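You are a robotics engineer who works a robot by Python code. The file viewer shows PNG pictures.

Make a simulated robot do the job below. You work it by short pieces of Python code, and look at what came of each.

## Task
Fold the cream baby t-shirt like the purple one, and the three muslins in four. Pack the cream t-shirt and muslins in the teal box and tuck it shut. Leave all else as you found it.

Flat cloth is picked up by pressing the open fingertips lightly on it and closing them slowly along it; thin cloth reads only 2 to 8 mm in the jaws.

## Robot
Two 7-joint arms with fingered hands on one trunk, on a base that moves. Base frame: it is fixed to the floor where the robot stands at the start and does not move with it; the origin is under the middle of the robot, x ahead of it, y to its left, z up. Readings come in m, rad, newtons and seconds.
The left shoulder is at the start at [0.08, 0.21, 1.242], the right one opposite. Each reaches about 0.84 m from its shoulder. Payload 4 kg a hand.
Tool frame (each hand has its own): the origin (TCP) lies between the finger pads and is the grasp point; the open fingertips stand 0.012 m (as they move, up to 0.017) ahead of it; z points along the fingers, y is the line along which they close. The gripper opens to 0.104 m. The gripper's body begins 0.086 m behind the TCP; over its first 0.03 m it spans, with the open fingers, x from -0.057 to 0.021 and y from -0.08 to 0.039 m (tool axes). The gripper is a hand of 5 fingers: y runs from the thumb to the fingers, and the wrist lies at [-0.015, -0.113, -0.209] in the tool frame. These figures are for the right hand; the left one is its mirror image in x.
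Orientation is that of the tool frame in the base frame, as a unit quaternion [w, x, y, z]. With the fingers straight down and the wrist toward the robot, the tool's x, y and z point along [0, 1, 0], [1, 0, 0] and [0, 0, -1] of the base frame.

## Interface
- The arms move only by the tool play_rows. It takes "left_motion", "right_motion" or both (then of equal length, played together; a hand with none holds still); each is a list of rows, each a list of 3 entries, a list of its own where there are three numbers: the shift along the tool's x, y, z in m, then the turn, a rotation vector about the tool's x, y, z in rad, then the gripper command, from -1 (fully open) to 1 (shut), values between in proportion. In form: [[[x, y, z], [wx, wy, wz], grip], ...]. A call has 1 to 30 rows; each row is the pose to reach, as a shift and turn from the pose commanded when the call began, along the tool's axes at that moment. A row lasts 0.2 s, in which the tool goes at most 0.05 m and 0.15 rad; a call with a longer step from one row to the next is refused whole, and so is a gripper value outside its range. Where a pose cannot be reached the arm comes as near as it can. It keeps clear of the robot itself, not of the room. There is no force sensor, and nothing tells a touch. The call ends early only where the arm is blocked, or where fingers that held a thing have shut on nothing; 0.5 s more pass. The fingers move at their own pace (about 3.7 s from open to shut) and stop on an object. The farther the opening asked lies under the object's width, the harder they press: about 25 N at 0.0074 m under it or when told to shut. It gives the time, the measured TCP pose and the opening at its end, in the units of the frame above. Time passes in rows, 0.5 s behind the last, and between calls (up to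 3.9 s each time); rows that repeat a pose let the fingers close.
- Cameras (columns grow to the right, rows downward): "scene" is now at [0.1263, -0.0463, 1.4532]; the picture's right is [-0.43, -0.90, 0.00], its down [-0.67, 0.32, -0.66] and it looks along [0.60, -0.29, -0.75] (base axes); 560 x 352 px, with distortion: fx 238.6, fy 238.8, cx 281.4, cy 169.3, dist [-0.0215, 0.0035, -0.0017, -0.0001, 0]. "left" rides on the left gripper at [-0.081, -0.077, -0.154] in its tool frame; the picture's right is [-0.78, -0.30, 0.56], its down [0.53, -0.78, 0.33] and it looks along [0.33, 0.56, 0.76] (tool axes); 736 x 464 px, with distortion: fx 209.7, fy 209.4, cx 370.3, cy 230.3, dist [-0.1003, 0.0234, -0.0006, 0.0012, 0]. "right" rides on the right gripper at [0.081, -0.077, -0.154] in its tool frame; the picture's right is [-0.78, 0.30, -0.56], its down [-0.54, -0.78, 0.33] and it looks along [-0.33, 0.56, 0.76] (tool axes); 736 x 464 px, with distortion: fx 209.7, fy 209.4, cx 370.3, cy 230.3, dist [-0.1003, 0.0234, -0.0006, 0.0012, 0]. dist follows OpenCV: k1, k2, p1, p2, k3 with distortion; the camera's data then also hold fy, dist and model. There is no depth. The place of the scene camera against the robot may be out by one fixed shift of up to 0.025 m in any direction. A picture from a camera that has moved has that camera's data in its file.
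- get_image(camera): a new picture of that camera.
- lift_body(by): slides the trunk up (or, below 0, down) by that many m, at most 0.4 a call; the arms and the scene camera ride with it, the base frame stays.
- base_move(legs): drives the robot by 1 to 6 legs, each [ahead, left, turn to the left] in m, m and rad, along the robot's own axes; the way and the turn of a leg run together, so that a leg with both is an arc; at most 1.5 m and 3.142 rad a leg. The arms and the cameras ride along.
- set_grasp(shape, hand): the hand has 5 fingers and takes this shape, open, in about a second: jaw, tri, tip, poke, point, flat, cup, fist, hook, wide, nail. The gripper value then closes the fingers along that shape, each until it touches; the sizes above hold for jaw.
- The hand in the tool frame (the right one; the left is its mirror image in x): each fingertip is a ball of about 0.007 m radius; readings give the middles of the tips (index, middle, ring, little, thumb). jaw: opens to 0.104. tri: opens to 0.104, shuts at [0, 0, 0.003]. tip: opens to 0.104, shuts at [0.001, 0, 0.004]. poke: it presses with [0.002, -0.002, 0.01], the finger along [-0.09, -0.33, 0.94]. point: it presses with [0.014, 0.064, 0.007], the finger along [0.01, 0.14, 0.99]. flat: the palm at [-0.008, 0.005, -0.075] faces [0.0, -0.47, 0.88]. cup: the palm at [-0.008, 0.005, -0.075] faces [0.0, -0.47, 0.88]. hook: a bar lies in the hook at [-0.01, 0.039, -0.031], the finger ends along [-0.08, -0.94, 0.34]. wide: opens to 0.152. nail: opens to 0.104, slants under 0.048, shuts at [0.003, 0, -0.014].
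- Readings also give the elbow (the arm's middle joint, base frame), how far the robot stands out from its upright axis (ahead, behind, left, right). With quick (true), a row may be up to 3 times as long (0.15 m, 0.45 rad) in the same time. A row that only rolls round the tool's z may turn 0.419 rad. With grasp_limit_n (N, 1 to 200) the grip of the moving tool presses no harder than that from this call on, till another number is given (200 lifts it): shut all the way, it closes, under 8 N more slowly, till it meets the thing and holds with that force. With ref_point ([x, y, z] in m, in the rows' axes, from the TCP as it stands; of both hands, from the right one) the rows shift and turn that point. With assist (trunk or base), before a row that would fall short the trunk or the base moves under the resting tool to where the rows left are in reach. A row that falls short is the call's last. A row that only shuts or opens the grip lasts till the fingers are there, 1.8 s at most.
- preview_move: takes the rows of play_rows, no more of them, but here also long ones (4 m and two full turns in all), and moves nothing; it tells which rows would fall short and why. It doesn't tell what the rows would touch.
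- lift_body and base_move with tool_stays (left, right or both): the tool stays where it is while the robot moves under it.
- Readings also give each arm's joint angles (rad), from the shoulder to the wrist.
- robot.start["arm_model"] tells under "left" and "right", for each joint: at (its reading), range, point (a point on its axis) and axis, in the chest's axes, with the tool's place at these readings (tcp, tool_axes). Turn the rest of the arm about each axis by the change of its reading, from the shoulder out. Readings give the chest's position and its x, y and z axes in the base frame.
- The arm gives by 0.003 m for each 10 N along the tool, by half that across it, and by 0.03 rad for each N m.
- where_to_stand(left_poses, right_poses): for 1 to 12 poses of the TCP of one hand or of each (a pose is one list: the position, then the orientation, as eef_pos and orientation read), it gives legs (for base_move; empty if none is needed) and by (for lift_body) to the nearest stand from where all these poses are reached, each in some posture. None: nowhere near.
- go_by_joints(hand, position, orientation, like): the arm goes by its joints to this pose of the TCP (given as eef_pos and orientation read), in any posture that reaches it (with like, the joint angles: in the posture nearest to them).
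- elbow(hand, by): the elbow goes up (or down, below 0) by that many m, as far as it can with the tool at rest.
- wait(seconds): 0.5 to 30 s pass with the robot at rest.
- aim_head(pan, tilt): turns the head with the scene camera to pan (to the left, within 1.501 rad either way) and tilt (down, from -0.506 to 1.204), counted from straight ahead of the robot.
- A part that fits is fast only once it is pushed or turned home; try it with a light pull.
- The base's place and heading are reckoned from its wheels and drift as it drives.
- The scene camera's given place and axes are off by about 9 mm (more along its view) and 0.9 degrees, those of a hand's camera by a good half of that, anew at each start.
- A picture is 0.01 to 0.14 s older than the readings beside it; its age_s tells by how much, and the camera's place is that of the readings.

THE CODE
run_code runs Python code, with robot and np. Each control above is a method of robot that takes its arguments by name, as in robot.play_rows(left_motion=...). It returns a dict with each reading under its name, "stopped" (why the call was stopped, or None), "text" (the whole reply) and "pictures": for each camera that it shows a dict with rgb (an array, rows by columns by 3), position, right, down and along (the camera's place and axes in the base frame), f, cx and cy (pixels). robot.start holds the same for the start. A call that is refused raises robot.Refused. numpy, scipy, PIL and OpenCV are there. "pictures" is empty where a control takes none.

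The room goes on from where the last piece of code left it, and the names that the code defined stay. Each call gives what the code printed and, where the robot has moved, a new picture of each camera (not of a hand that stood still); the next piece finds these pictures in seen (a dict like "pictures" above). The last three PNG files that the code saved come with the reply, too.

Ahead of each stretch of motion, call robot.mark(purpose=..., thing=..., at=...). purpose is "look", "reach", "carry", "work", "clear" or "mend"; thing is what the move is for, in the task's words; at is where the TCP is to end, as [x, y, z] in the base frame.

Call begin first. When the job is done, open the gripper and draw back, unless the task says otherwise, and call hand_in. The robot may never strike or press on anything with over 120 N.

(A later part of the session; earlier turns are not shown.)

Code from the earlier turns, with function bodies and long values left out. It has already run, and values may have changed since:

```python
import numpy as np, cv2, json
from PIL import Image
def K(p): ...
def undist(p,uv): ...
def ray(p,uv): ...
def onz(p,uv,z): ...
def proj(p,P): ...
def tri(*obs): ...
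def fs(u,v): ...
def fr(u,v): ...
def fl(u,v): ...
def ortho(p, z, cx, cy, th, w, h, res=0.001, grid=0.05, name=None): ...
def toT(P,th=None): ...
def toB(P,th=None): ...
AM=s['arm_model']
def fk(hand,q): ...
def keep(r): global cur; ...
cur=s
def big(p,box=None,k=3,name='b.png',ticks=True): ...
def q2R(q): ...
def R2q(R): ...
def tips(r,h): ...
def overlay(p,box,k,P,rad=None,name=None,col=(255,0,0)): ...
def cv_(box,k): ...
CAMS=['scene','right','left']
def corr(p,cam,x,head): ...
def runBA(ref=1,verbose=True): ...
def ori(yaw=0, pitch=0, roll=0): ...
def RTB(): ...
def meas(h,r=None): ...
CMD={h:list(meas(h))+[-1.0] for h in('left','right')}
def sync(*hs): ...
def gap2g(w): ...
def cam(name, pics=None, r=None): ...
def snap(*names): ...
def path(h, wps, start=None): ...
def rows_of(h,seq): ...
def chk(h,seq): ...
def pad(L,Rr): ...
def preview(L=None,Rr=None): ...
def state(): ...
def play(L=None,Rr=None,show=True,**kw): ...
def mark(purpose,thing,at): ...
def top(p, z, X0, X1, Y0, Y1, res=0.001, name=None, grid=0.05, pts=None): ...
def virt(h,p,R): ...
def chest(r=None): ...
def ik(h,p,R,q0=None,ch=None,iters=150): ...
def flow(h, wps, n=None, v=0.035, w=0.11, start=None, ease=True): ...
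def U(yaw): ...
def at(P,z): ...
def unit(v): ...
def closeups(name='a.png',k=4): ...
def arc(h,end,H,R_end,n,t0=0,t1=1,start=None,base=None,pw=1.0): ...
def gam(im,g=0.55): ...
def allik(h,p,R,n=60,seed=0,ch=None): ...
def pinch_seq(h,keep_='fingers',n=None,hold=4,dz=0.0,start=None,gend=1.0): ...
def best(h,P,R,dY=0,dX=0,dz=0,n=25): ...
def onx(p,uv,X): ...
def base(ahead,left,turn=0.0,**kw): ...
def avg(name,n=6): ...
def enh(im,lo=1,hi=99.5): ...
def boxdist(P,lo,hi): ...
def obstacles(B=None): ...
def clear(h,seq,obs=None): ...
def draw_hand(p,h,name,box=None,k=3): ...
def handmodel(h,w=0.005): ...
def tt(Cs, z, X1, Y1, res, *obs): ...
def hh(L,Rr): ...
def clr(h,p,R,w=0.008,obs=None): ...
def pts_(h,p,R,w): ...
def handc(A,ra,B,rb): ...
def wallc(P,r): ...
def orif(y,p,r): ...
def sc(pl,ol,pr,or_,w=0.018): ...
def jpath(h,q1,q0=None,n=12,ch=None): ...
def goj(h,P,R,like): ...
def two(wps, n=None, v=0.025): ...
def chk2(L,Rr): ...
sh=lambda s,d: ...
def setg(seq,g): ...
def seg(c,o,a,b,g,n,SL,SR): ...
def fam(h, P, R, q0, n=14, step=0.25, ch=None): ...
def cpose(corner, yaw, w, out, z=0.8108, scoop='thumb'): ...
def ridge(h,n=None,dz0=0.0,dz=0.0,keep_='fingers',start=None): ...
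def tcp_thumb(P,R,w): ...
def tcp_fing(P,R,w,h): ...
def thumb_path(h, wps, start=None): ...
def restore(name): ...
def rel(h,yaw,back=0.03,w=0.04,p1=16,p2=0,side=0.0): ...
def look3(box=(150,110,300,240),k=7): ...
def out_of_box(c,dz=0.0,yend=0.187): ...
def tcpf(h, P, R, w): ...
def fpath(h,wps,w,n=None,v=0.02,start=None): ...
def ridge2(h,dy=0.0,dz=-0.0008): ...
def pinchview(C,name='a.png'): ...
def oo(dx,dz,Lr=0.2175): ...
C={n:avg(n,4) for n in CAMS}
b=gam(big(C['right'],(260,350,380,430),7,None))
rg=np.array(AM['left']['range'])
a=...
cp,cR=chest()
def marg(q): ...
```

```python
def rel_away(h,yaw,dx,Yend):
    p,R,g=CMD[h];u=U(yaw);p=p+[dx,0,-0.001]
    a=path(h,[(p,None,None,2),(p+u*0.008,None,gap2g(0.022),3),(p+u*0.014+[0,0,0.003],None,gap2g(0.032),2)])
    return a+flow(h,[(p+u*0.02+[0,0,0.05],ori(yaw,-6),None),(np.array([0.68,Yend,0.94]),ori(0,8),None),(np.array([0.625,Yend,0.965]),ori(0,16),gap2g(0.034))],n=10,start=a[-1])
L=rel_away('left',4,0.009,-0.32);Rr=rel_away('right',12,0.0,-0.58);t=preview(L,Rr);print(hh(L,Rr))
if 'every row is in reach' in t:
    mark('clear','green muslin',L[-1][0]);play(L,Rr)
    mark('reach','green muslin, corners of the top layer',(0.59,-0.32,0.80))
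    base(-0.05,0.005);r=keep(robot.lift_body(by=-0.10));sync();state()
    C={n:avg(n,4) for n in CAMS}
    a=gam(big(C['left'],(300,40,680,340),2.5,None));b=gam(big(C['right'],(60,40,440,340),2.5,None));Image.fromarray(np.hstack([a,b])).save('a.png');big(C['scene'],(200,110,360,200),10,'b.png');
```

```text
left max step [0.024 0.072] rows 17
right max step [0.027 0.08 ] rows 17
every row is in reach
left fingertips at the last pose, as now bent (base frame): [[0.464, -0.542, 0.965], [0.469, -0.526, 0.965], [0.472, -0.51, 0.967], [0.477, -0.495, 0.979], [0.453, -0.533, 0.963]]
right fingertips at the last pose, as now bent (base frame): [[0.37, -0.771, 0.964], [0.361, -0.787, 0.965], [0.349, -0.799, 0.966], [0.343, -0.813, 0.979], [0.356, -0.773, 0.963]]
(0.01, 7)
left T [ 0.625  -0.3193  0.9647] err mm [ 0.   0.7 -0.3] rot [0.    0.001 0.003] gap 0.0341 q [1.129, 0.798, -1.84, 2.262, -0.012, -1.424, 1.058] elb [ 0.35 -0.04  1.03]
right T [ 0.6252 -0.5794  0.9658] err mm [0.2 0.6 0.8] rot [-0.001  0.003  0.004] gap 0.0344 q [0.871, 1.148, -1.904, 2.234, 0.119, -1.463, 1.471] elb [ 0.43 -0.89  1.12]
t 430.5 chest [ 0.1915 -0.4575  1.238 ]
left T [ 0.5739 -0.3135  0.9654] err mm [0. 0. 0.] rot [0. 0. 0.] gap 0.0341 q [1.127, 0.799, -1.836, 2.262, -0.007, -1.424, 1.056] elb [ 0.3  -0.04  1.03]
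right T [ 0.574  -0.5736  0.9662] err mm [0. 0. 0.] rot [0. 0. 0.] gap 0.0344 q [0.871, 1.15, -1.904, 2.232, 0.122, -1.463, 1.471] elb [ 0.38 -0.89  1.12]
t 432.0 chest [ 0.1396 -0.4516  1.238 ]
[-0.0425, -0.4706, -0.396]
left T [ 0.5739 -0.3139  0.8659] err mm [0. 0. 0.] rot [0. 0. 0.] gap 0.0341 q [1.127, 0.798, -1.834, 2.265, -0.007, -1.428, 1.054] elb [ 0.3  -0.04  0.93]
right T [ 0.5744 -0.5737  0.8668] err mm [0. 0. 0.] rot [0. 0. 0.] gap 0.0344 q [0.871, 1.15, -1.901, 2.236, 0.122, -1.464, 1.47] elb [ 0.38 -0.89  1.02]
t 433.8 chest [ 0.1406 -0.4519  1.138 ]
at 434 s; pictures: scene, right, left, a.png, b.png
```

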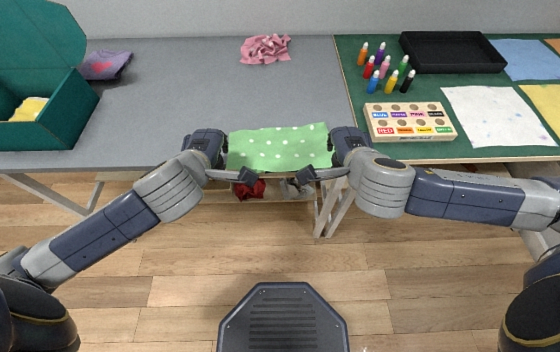

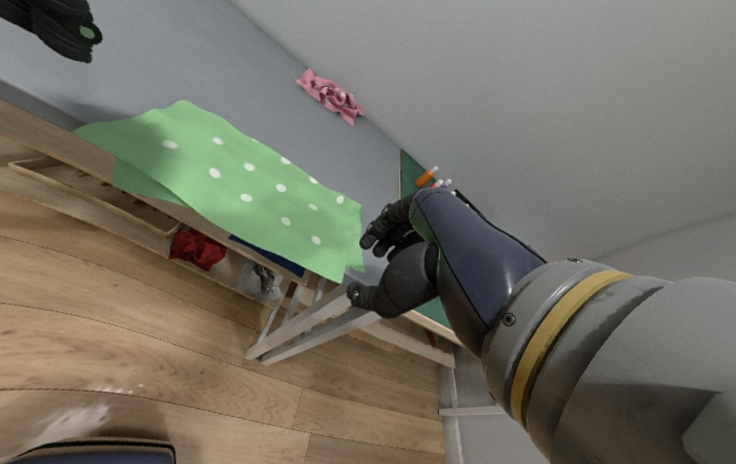

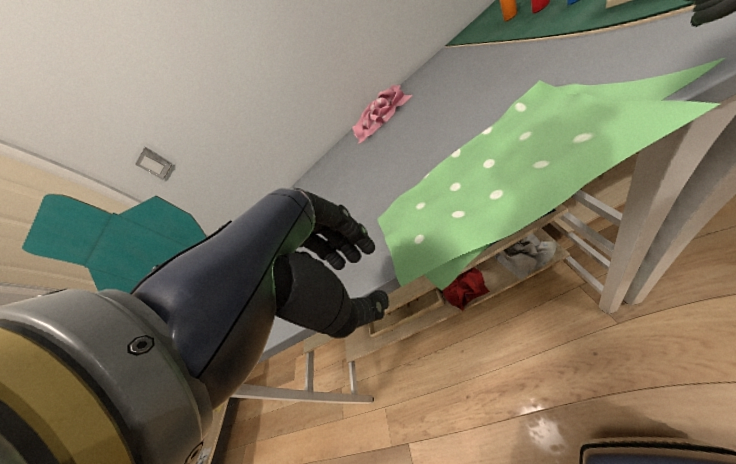

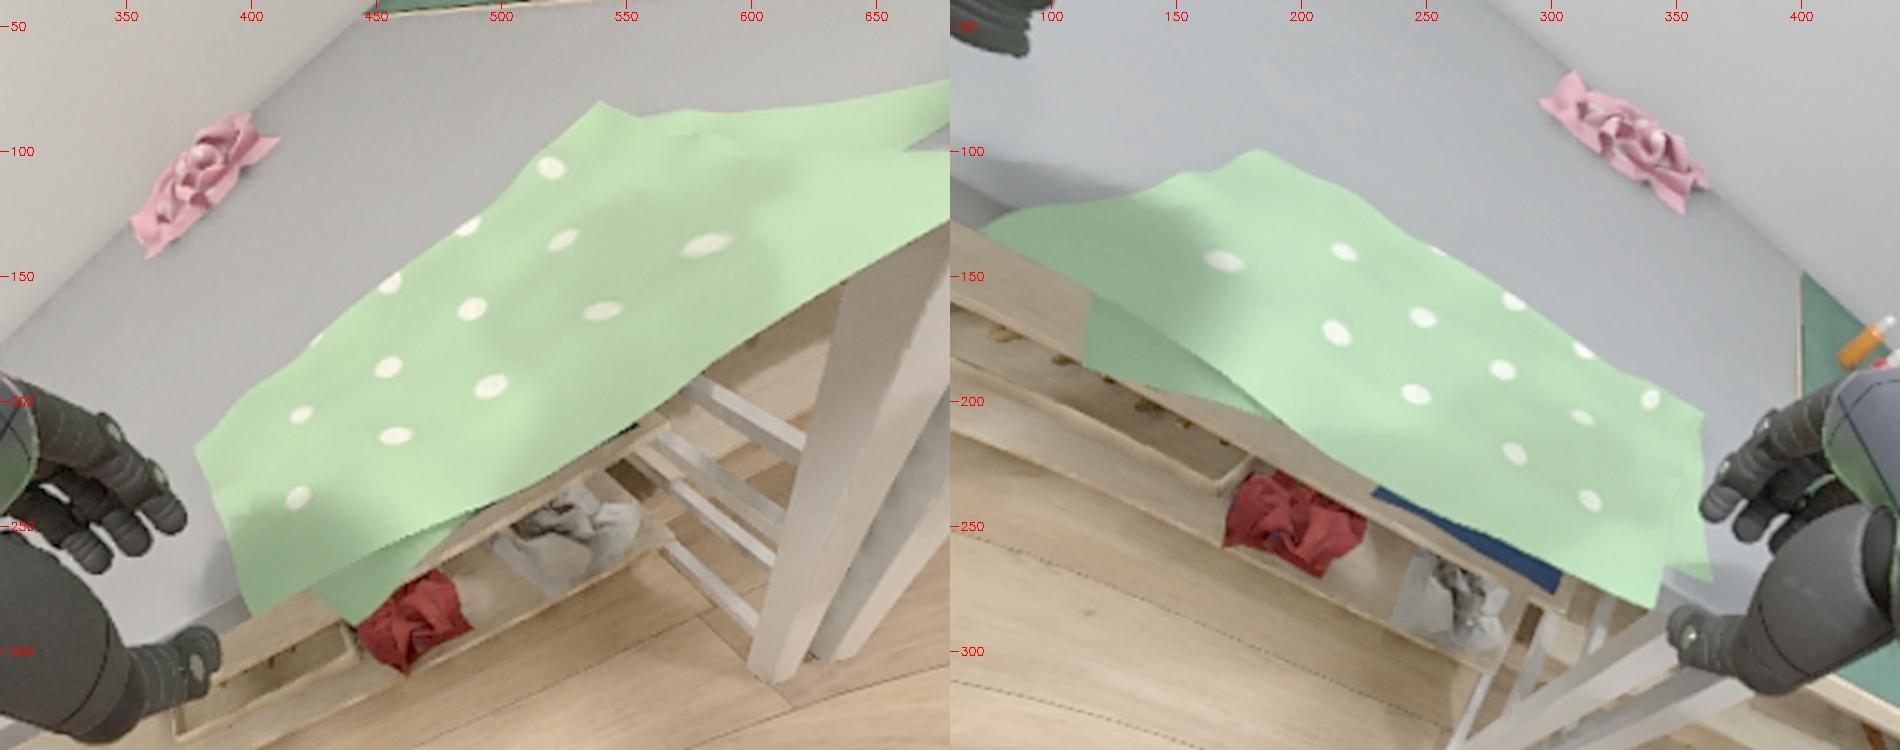

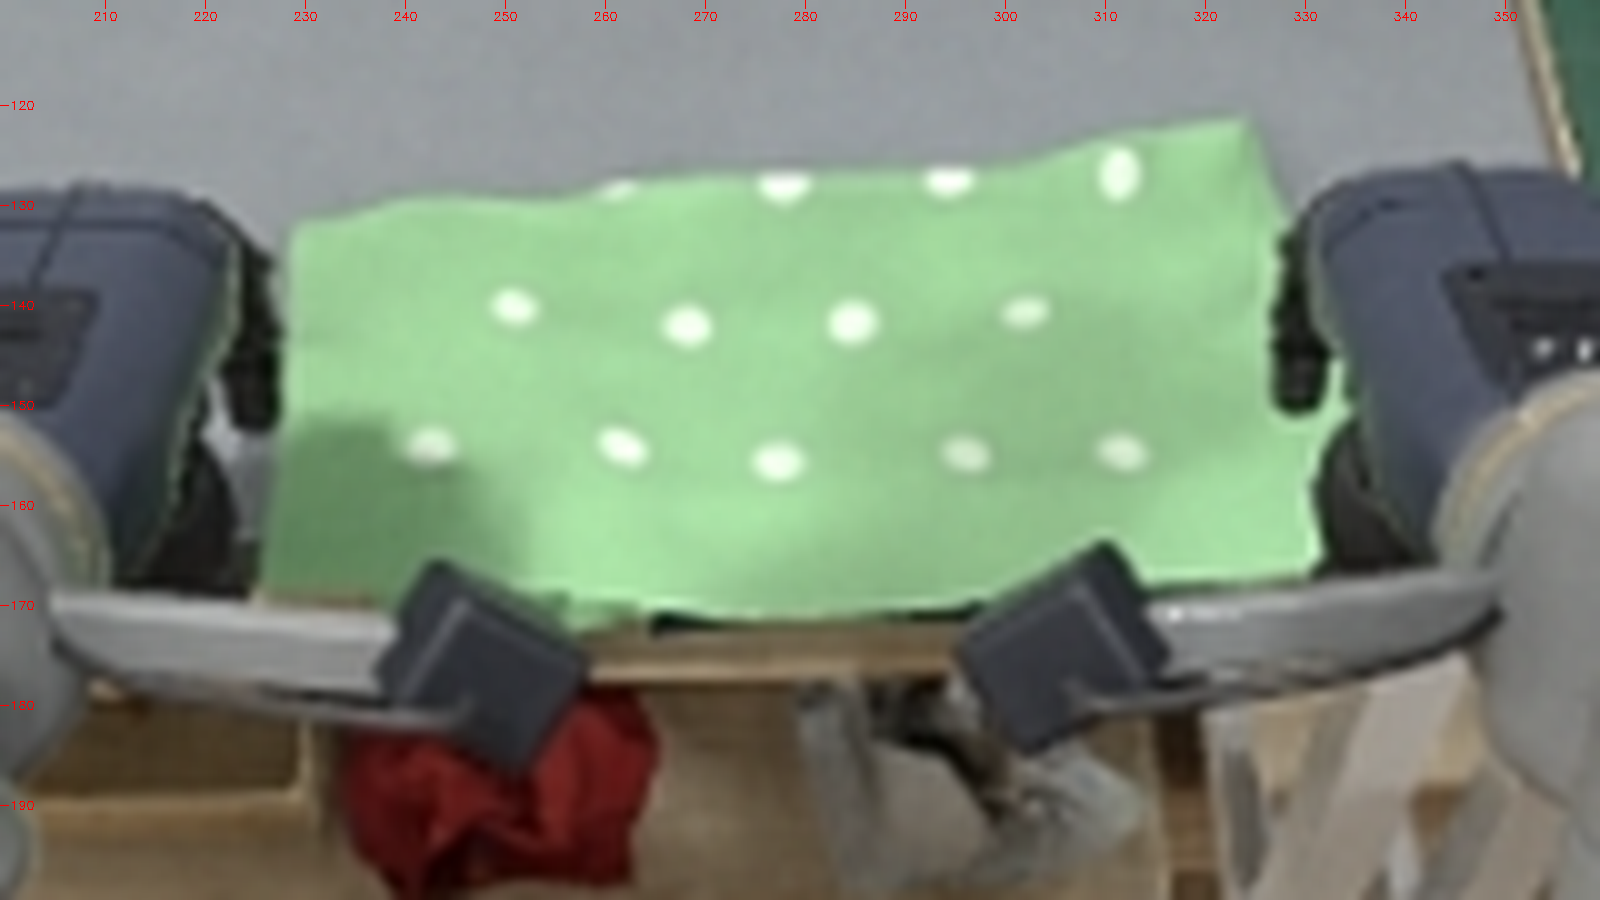

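```python
print('TL',tri((C['left'],(401,287)),(C['right'],(72,131)),(C['scene'],(225.5,169))))
print('TR',tri((C['left'],(720,104)),(C['right'],(340,283))))
print('BL',tri((C['left'],(442,290)),(C['right'],(113,186))))
print('BR',tri((C['left'],(725,58)),(C['right'],(365,272))))
print('edge',onz(C['left'],(395,278),0.801),onz(C['left'],(300,329),0.801),onz(C['right'],(346,273),0.801),onz(C['right'],(80,122),0.801))
a=gam(big(C['left'],(360,240,480,320),7,None));b=gam(big(C['right'],(290,230,410,310),7,None));Image.fromarray(np.hstack([a,b])).save('c.png')
```

```text
TL (array([ 0.5947, -0.3059,  0.7929]), [0.0011, 0.0014, 0.0005])
TR (array([ 0.5935, -0.585 ,  0.7972]), [0.0002, 0.0002])
BL (array([ 0.5813, -0.3421,  0.7674]), [0.0004, 0.0004])
BR (array([ 0.6231, -0.613 ,  0.8033]), [0.0006, 0.0006])
edge [ 0.6025 -0.3061  0.801 ] [ 0.6055 -0.1351  0.801 ] [ 0.6085 -0.5876  0.801 ] [ 0.6025 -0.3058  0.801 ]
at 434 s; pictures: c.png
```

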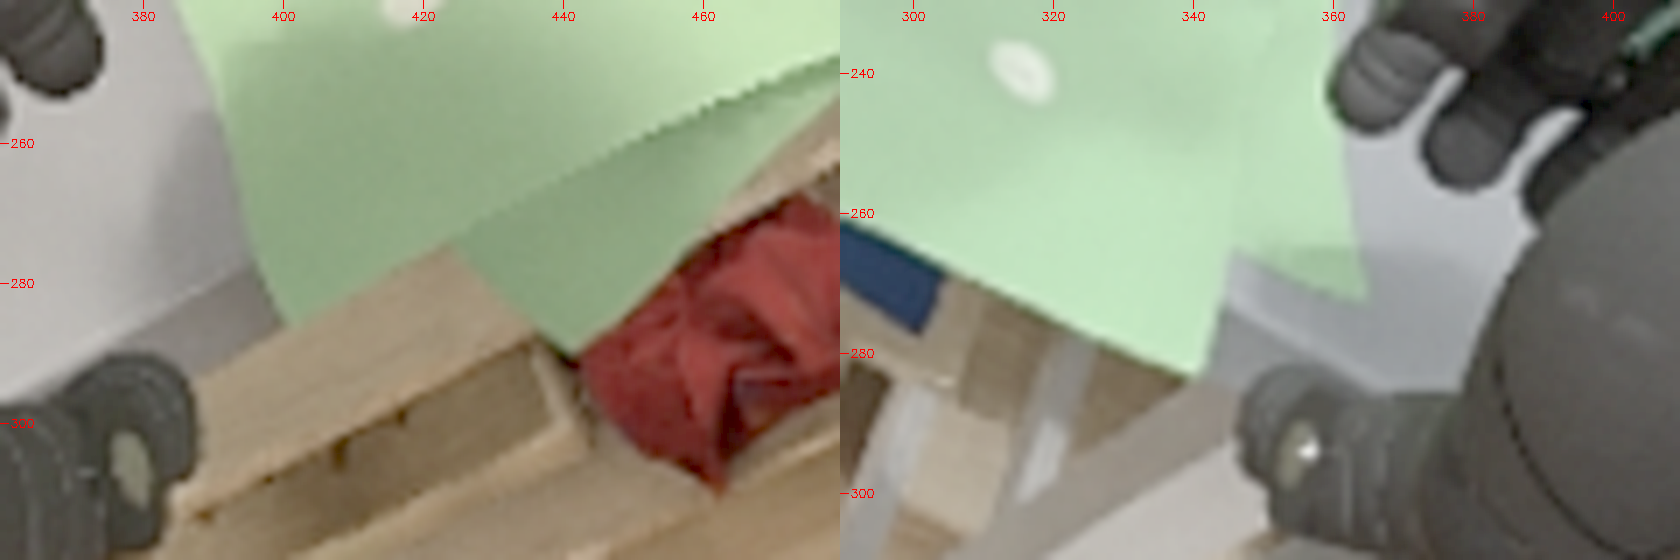

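```python
def fing_of(h,p,R,w): return p+R@np.array([(0.0025 if h=='left' else -0.0025),w/2+0.0072,0.0038])
ptL,ptR=42,40;wa=0.034
TLh=np.array([0.594,-0.320,0.7825]);TRh=np.array([0.590,-0.576,0.786])
def thflow(h,wps,n=None,v=0.02,start=None): return flow(h,[(tcp_thumb(P,ori(*o_),w),ori(*o_),gap2g(w)) for P,o_,w in wps],n=n,v=v,start=start)
L=thflow('left',[(TLh+[-0.048,0,0.022],(0,35),wa),(TLh+[-0.028,0,0.002],(0,ptL),wa),(TLh,(0,ptL),wa)],n=11)
Rr=thflow('right',[(TRh+[-0.046,0,0.022],(0,33),wa),(TRh+[-0.026,0,0.002],(0,ptR),wa),(TRh,(0,ptR),wa)],n=11)
print(np.array([fing_of('left',p,R,wa) for p,R,g in L]).round(3)[::2]);t=preview(L,Rr);print(hh(L,Rr))
if 'every row is in reach' in t:
    play(L,Rr);C={n:avg(n,3) for n in CAMS};pinchview(C);print(toT(tips(cur,'left'))[[0,1,4]],toT(tips(cur,'right'))[[0,1,4]])
```

```text
[[ 0.596 -0.313  0.864]
 [ 0.591 -0.315  0.852]
 [ 0.588 -0.317  0.837]
 [ 0.595 -0.318  0.819]
 [ 0.615 -0.318  0.814]
 [ 0.632 -0.318  0.814]]
left max step [0.014 0.068] rows 11
right max step [0.013 0.063] rows 11
every row is in reach
left fingertips at the last pose, as now bent (base frame): [[0.461, -0.542, 0.813], [0.467, -0.526, 0.813], [0.471, -0.509, 0.816], [0.471, -0.493, 0.826], [0.429, -0.522, 0.781]]
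right fingertips at the last pose, as now bent (base frame): [[0.365, -0.767, 0.815], [0.359, -0.782, 0.815], [0.35, -0.797, 0.818], [0.339, -0.808, 0.829], [0.328, -0.758, 0.784]]
(0.044, 4)
left T [ 0.6119 -0.32    0.7998] err mm [ 0.5  0.  -0.4] rot [-0.001  0.001 -0.001] gap 0.0341 q [1.349, 0.712, -2.386, 1.913, -0.988, -1.059, 1.689] elb [ 0.25 -0.04  0.92]
right T [ 0.6084 -0.5759  0.8026] err mm [ 0.4  0.1 -0.5] rot [ 0.002 -0.002 -0.   ] gap 0.0344 q [0.908, 0.983, -2.363, 1.932, -0.724, -1.379, 1.904] elb [ 0.36 -0.88  0.98]
t 436.4 chest [ 0.1406 -0.4519  1.1382]
[[ 0.6322 -0.3258  0.8135]
 [ 0.6321 -0.3089  0.8128]
 [ 0.5951 -0.3204  0.7808]] [[ 0.6294 -0.5706  0.8149]
 [ 0.629  -0.5877  0.8155]
 [ 0.5909 -0.5762  0.784 ]]
at 436 s; pictures: scene, right, left, a.png
```

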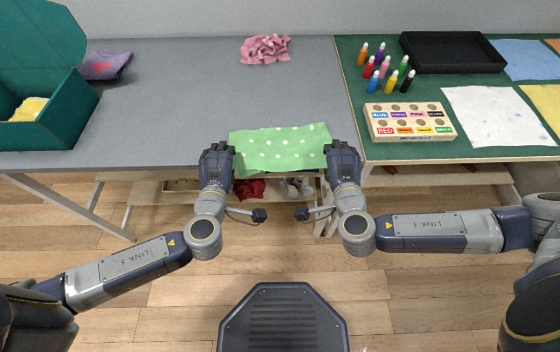

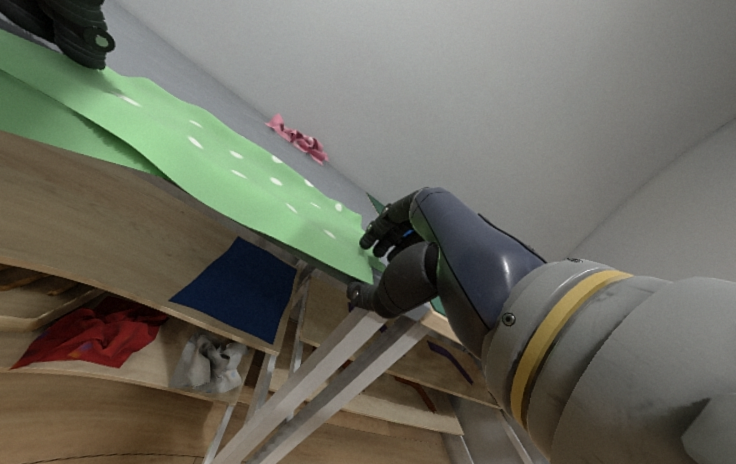

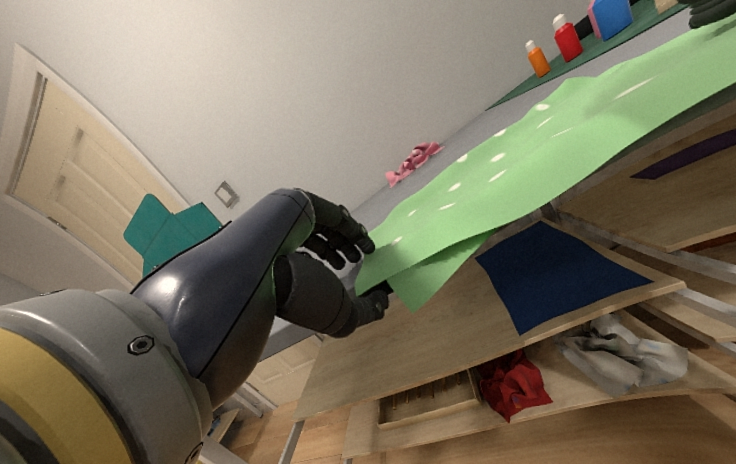

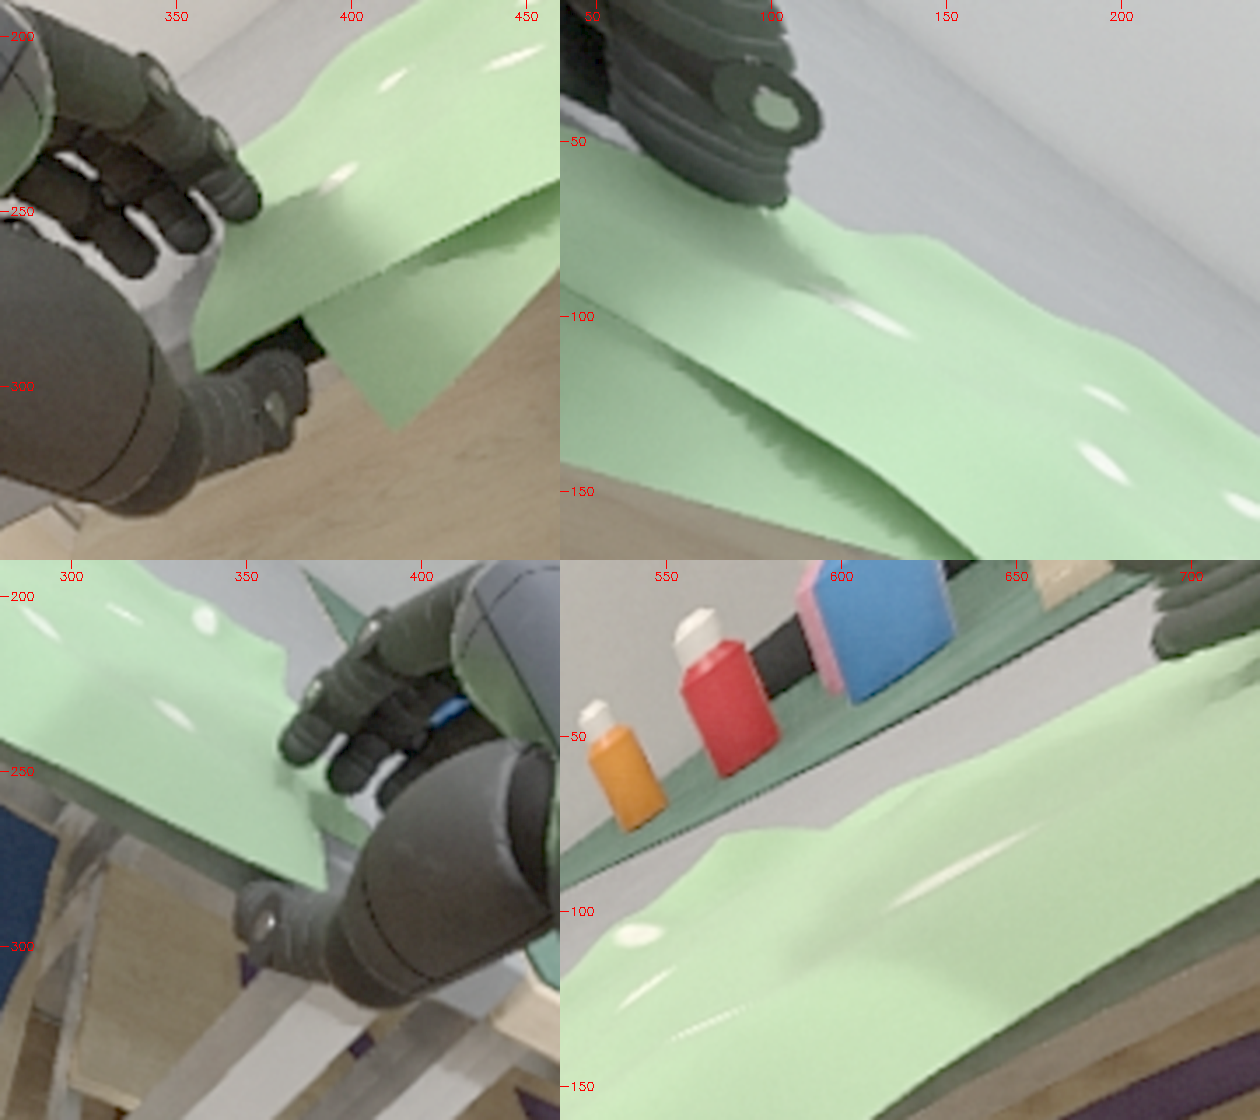

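```python
def fclose(h,wps,start=None):
    out=[];st=start or CMD[h];R=st[1]
    for P,w,n in wps: out+=path(h,[(tcpf(h,P,R,max(w,0.002)),R,gap2g(w) if w>0 else 1.0,n)],out[-1] if out else st)
    return out
L=fclose('left',[((0.6235,-0.3175,0.8088),0.025,3),((0.6135,-0.3175,0.8086),0.012,4),((0.6105,-0.3175,0.8086),0,1),((0.6055,-0.3175,0.8088),0,2),((0.6055,-0.3175,0.8088),0,1)])
Rr=fclose('right',[((0.6175,-0.578,0.8088),0.020,3),((0.6125,-0.578,0.8086),0.012,4),((0.611,-0.578,0.8086),0,1),((0.609,-0.578,0.8088),0,2),((0.609,-0.578,0.8088),0,1)])
t=preview(L,Rr)
if 'every row is in reach' in t:
    mark('work','green muslin, pinch the top corners',L[-1][0]);play(L,Rr,grasp_limit_n=8);C={n:avg(n,3) for n in CAMS}
    a=gam(big(C['left'],(310,210,450,330),6,None));b=gam(big(C['right'],(290,210,430,330),6,None));Image.fromarray(np.hstack([a,b])).save('a.png')
    print(toT(tips(cur,'left'))[[0,1,4]],toT(tips(cur,'right'))[[0,1,4]])
```

```text
left max step [0.003 0.   ] rows 11
right max step [0.004 0.   ] rows 11
every row is in reach
left fingertips at the last pose, as now bent (base frame): [[0.447, -0.536, 0.819], [0.454, -0.521, 0.819], [0.458, -0.504, 0.822], [0.458, -0.487, 0.832], [0.415, -0.517, 0.787]]
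right fingertips at the last pose, as now bent (base frame): [[0.358, -0.763, 0.818], [0.352, -0.779, 0.818], [0.343, -0.794, 0.821], [0.332, -0.804, 0.832], [0.321, -0.754, 0.787]]
left T [ 0.5976 -0.3198  0.8058] err mm [ 0.7  0.2 -0.3] rot [-0.001  0.001 -0.001] gap 0.0127 q [1.377, 0.731, -2.443, 1.96, -1.004, -1.101, 1.691] elb [ 0.25 -0.03  0.92]
right T [ 0.6008 -0.5757  0.8057] err mm [ 0.5 -0.2 -0.7] rot [ 0.002 -0.004  0.001] gap 0.0133 q [0.918, 0.979, -2.381, 1.957, -0.733, -1.398, 1.895] elb [ 0.36 -0.88  0.98]
t 439.0 chest [ 0.1405 -0.4519  1.1383]
[[ 0.6076 -0.3262  0.8108]
 [ 0.609  -0.309   0.8109]
 [ 0.5934 -0.3201  0.8023]] [[ 0.6104 -0.5703  0.8107]
 [ 0.6131 -0.5868  0.8112]
 [ 0.5979 -0.5745  0.803 ]]
at 439 s; pictures: scene, right, left, a.png
```

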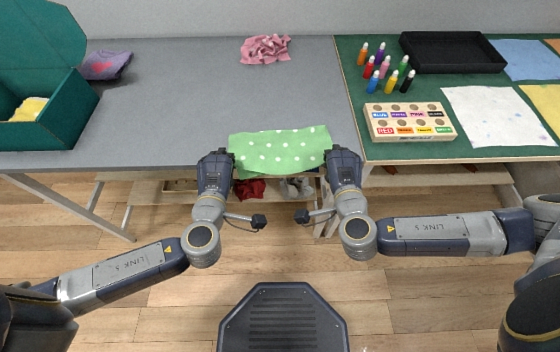

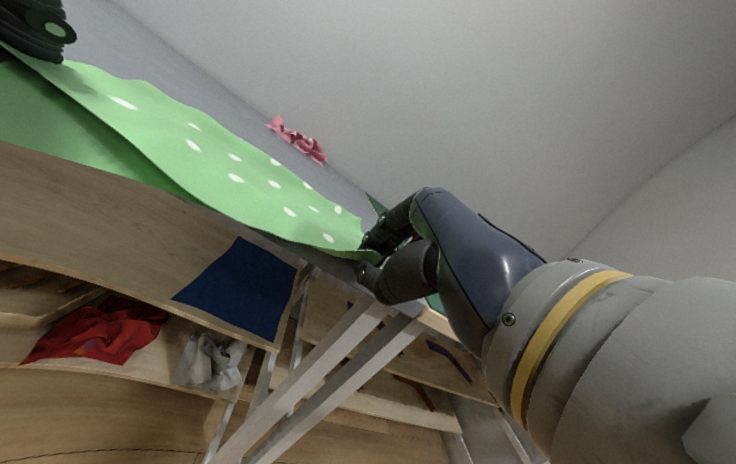

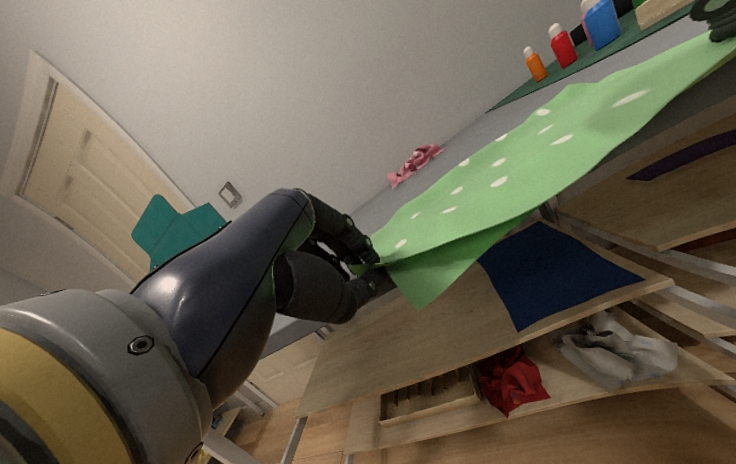

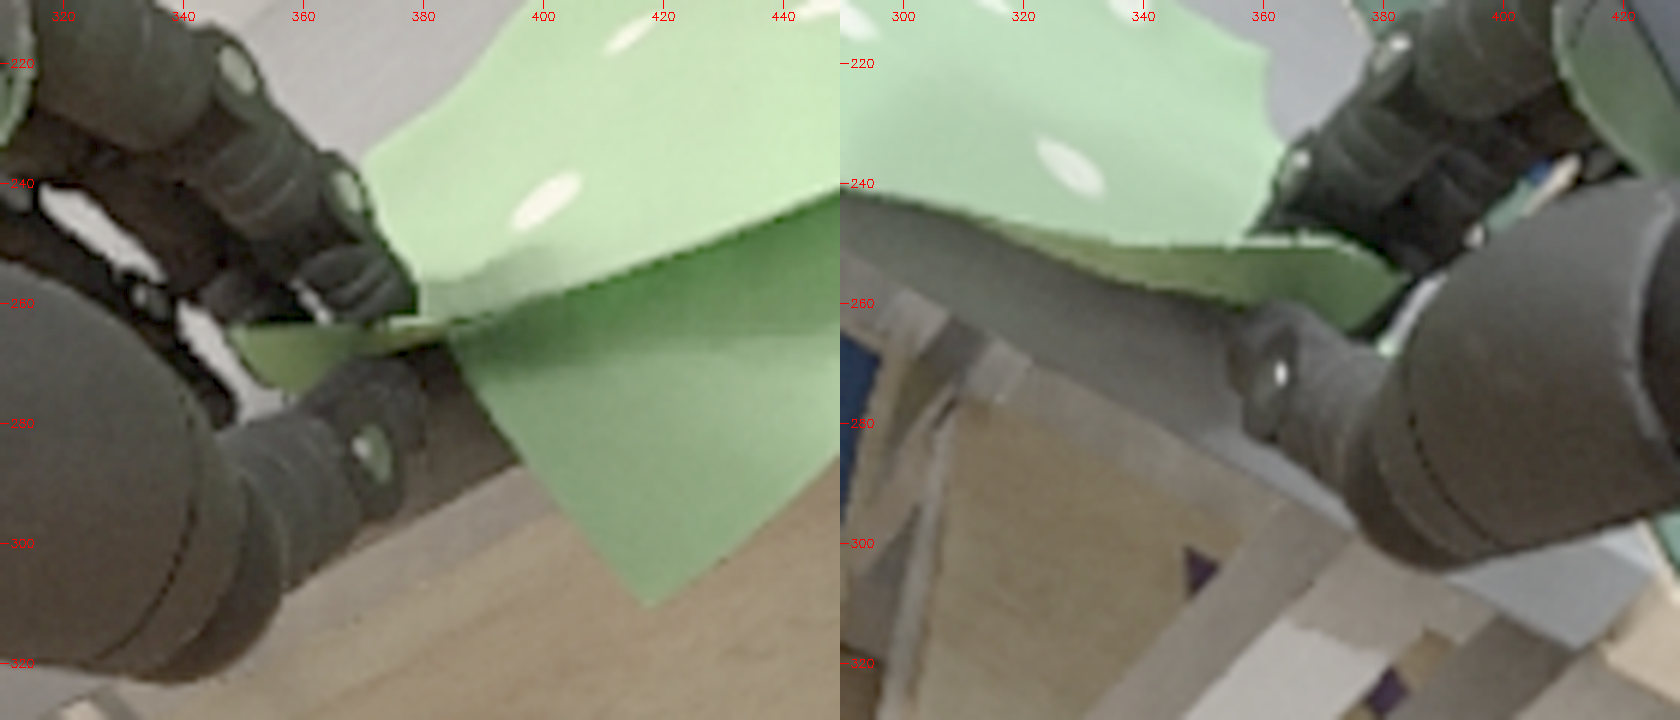

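```python
c0=(CMD['left'][0]+CMD['right'][0])/2;o0=CMD['right'][0]-CMD['left'][0];print(c0,o0);Yc=c0[1];o=[0,-0.2565,0]
wps=[((0.612,Yc,0.845),[0.002,-0.256,0],(0,36),(0,35)),((0.665,Yc,0.905),o,(0,24),(0,24)),((0.75,Yc,0.935),o,(0,12),(0,12)),((0.845,Yc,0.935),o,(0,8),(0,8))]
L,Rr=two(wps,v=0.02);t=preview(L,Rr)
if 'every row is in reach' in t:
    mark('work','fold the green muslin in half',(0.715,Yc,0.82));play(L,Rr);C={n:avg(n,3) for n in CAMS}
    a=gam(big(C['left'],(290,20,736,464),2.1,None));b=gam(big(C['right'],(0,20,446,464),2.1,None));Image.fromarray(np.hstack([a,b])).save('a.png');top(C['scene'],0.803,0.58,0.94,-0.66,-0.24,0.0005,grid=0.02,name='b.png')
```

```text
[ 0.5986 -0.4477  0.8063] [ 0.0034 -0.2555  0.0003]
left max step [0.023 0.056] rows 17
right max step [0.023 0.051] rows 17
every row is in reach
left fingertips at the last pose, as now bent (base frame): [[0.667, -0.626, 0.933], [0.675, -0.611, 0.933], [0.678, -0.595, 0.936], [0.684, -0.58, 0.948], [0.655, -0.615, 0.934]]
right fingertips at the last pose, as now bent (base frame): [[0.573, -0.852, 0.933], [0.569, -0.869, 0.933], [0.56, -0.883, 0.936], [0.555, -0.898, 0.948], [0.559, -0.852, 0.934]]
left T [ 0.8461 -0.3189  0.9345] err mm [ 1.1  0.6 -0.5] rot [-0.002 -0.001  0.002] gap 0.0053 q [0.393, 1.281, -1.131, 1.141, 0.641, -1.182, 0.663] elb [ 0.48 -0.12  1.04]
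right T [ 0.8452 -0.5756  0.9344] err mm [ 0.2  0.4 -0.6] rot [ 0.004 -0.002 -0.002] gap 0.009 q [0.396, 1.487, -1.471, 1.112, 0.897, -1.04, 0.836] elb [ 0.48 -0.8   1.11]
t 443.2 chest [ 0.1429 -0.4518  1.1376]
at 443 s; pictures: scene, right, left, a.png, b.png
```

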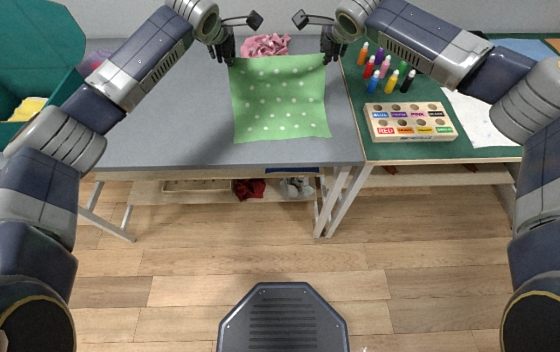

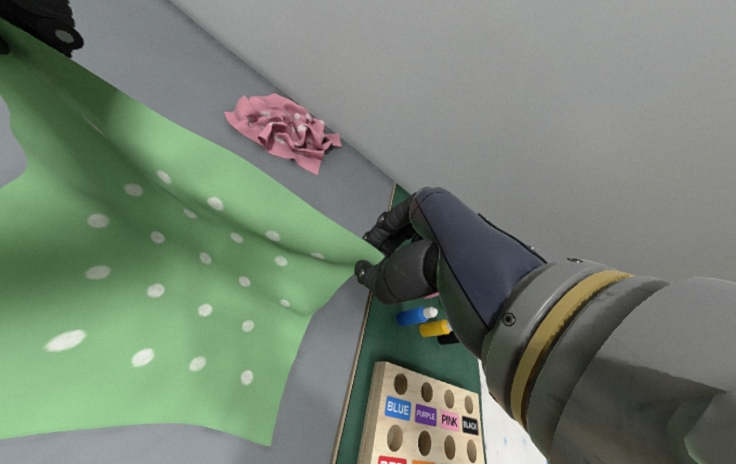

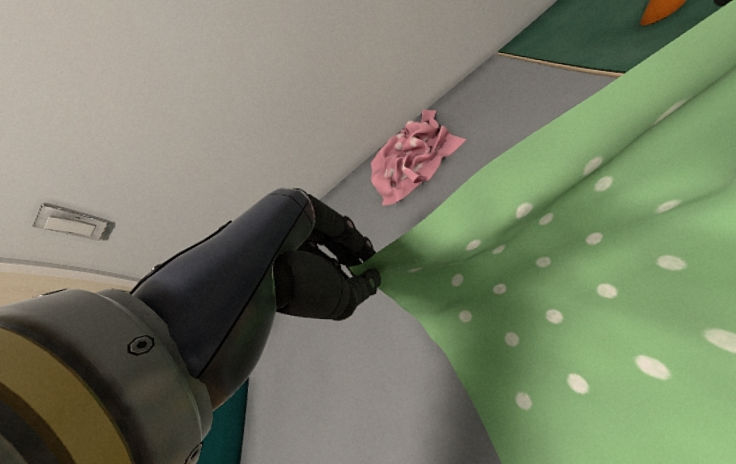

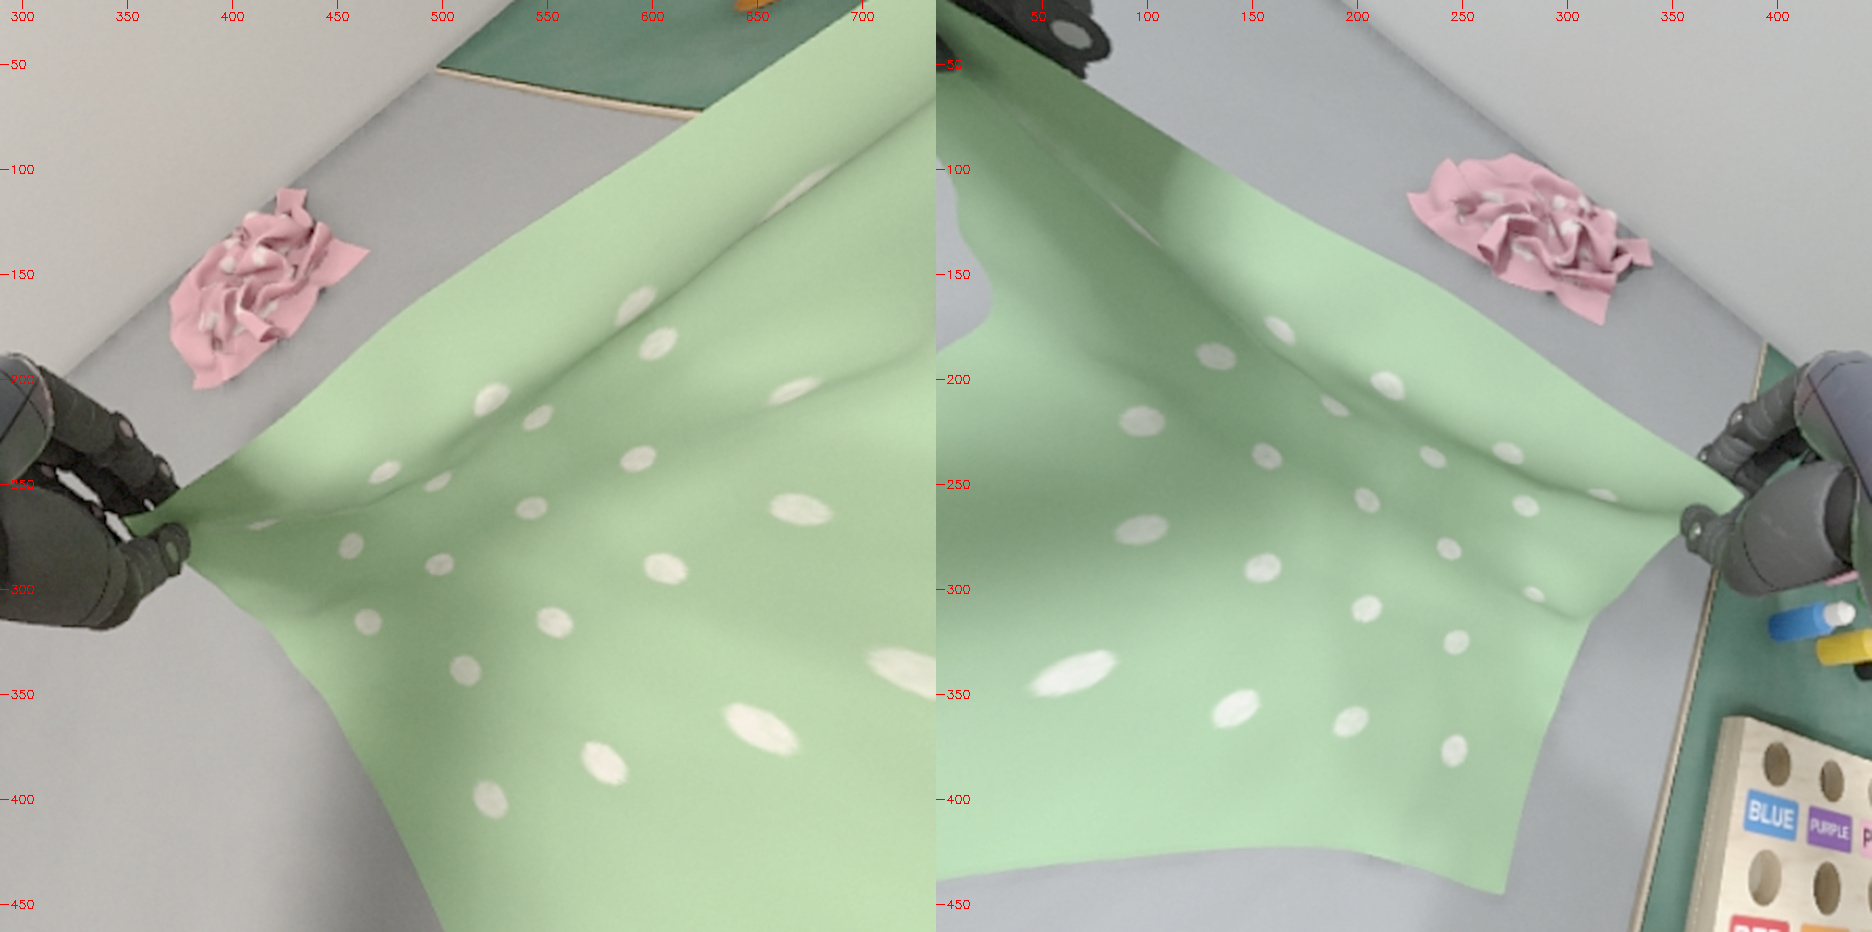

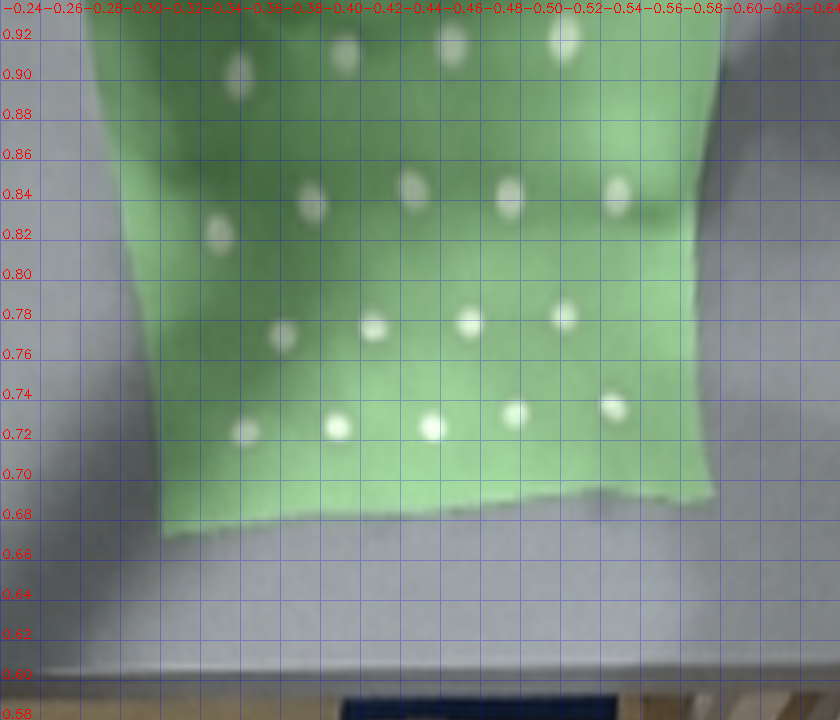

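```python
wps=[((0.856,-0.452,0.912),[0.008,-0.2565,0],(2,12),(2,12)),((0.832,-0.456,0.886),[0.014,-0.256,0],(4,20),(4,20)),((0.778,-0.459,0.868),[0.015,-0.256,0],(4,30),(4,30)),((0.725,-0.461,0.84),[0.015,-0.256,0],(4,36),(4,36))]
L,Rr=two(wps,v=0.016);t=preview(L,Rr)
if 'every row is in reach' in t:
    play(L,Rr);C={n:avg(n,3) for n in CAMS}
    a=gam(big(C['left'],(290,120,636,424),2.7,None));b=gam(big(C['right'],(100,120,446,424),2.7,None));Image.fromarray(np.hstack([a,b])).save('a.png')
    Image.fromarray(np.hstack([top(C[n],0.803,0.62,0.90,-0.64,-0.28,0.0006,grid=0.02) for n in CAMS])).save('b.png')
```

```text
left max step [0.018 0.061] rows 13
right max step [0.017 0.061] rows 13
every row is in reach
left fingertips at the last pose, as now bent (base frame): [[0.544, -0.589, 0.841], [0.549, -0.573, 0.842], [0.549, -0.556, 0.842], [0.549, -0.539, 0.853], [0.533, -0.58, 0.835]]
right fingertips at the last pose, as now bent (base frame): [[0.464, -0.821, 0.842], [0.459, -0.837, 0.842], [0.45, -0.851, 0.843], [0.44, -0.864, 0.854], [0.451, -0.822, 0.837]]
left T [ 0.7177 -0.333   0.8396] err mm [ 0.2 -0.  -0.4] rot [-0.001  0.001  0.004] gap 0.0053 q [0.862, 0.639, -1.655, 1.754, -0.52, -1.028, 1.262] elb [ 0.32 -0.09  0.9 ]
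right T [ 0.7324 -0.5894  0.8394] err mm [-0.1 -0.4 -0.6] rot [ 0.002 -0.001 -0.001] gap 0.009 q [0.922, 0.887, -1.791, 1.721, -0.375, -0.84, 1.396] elb [ 0.34 -0.86  0.95]
t 446.3 chest [ 0.1408 -0.4521  1.1379]
at 446 s; pictures: scene, right, left, a.png, b.png
```

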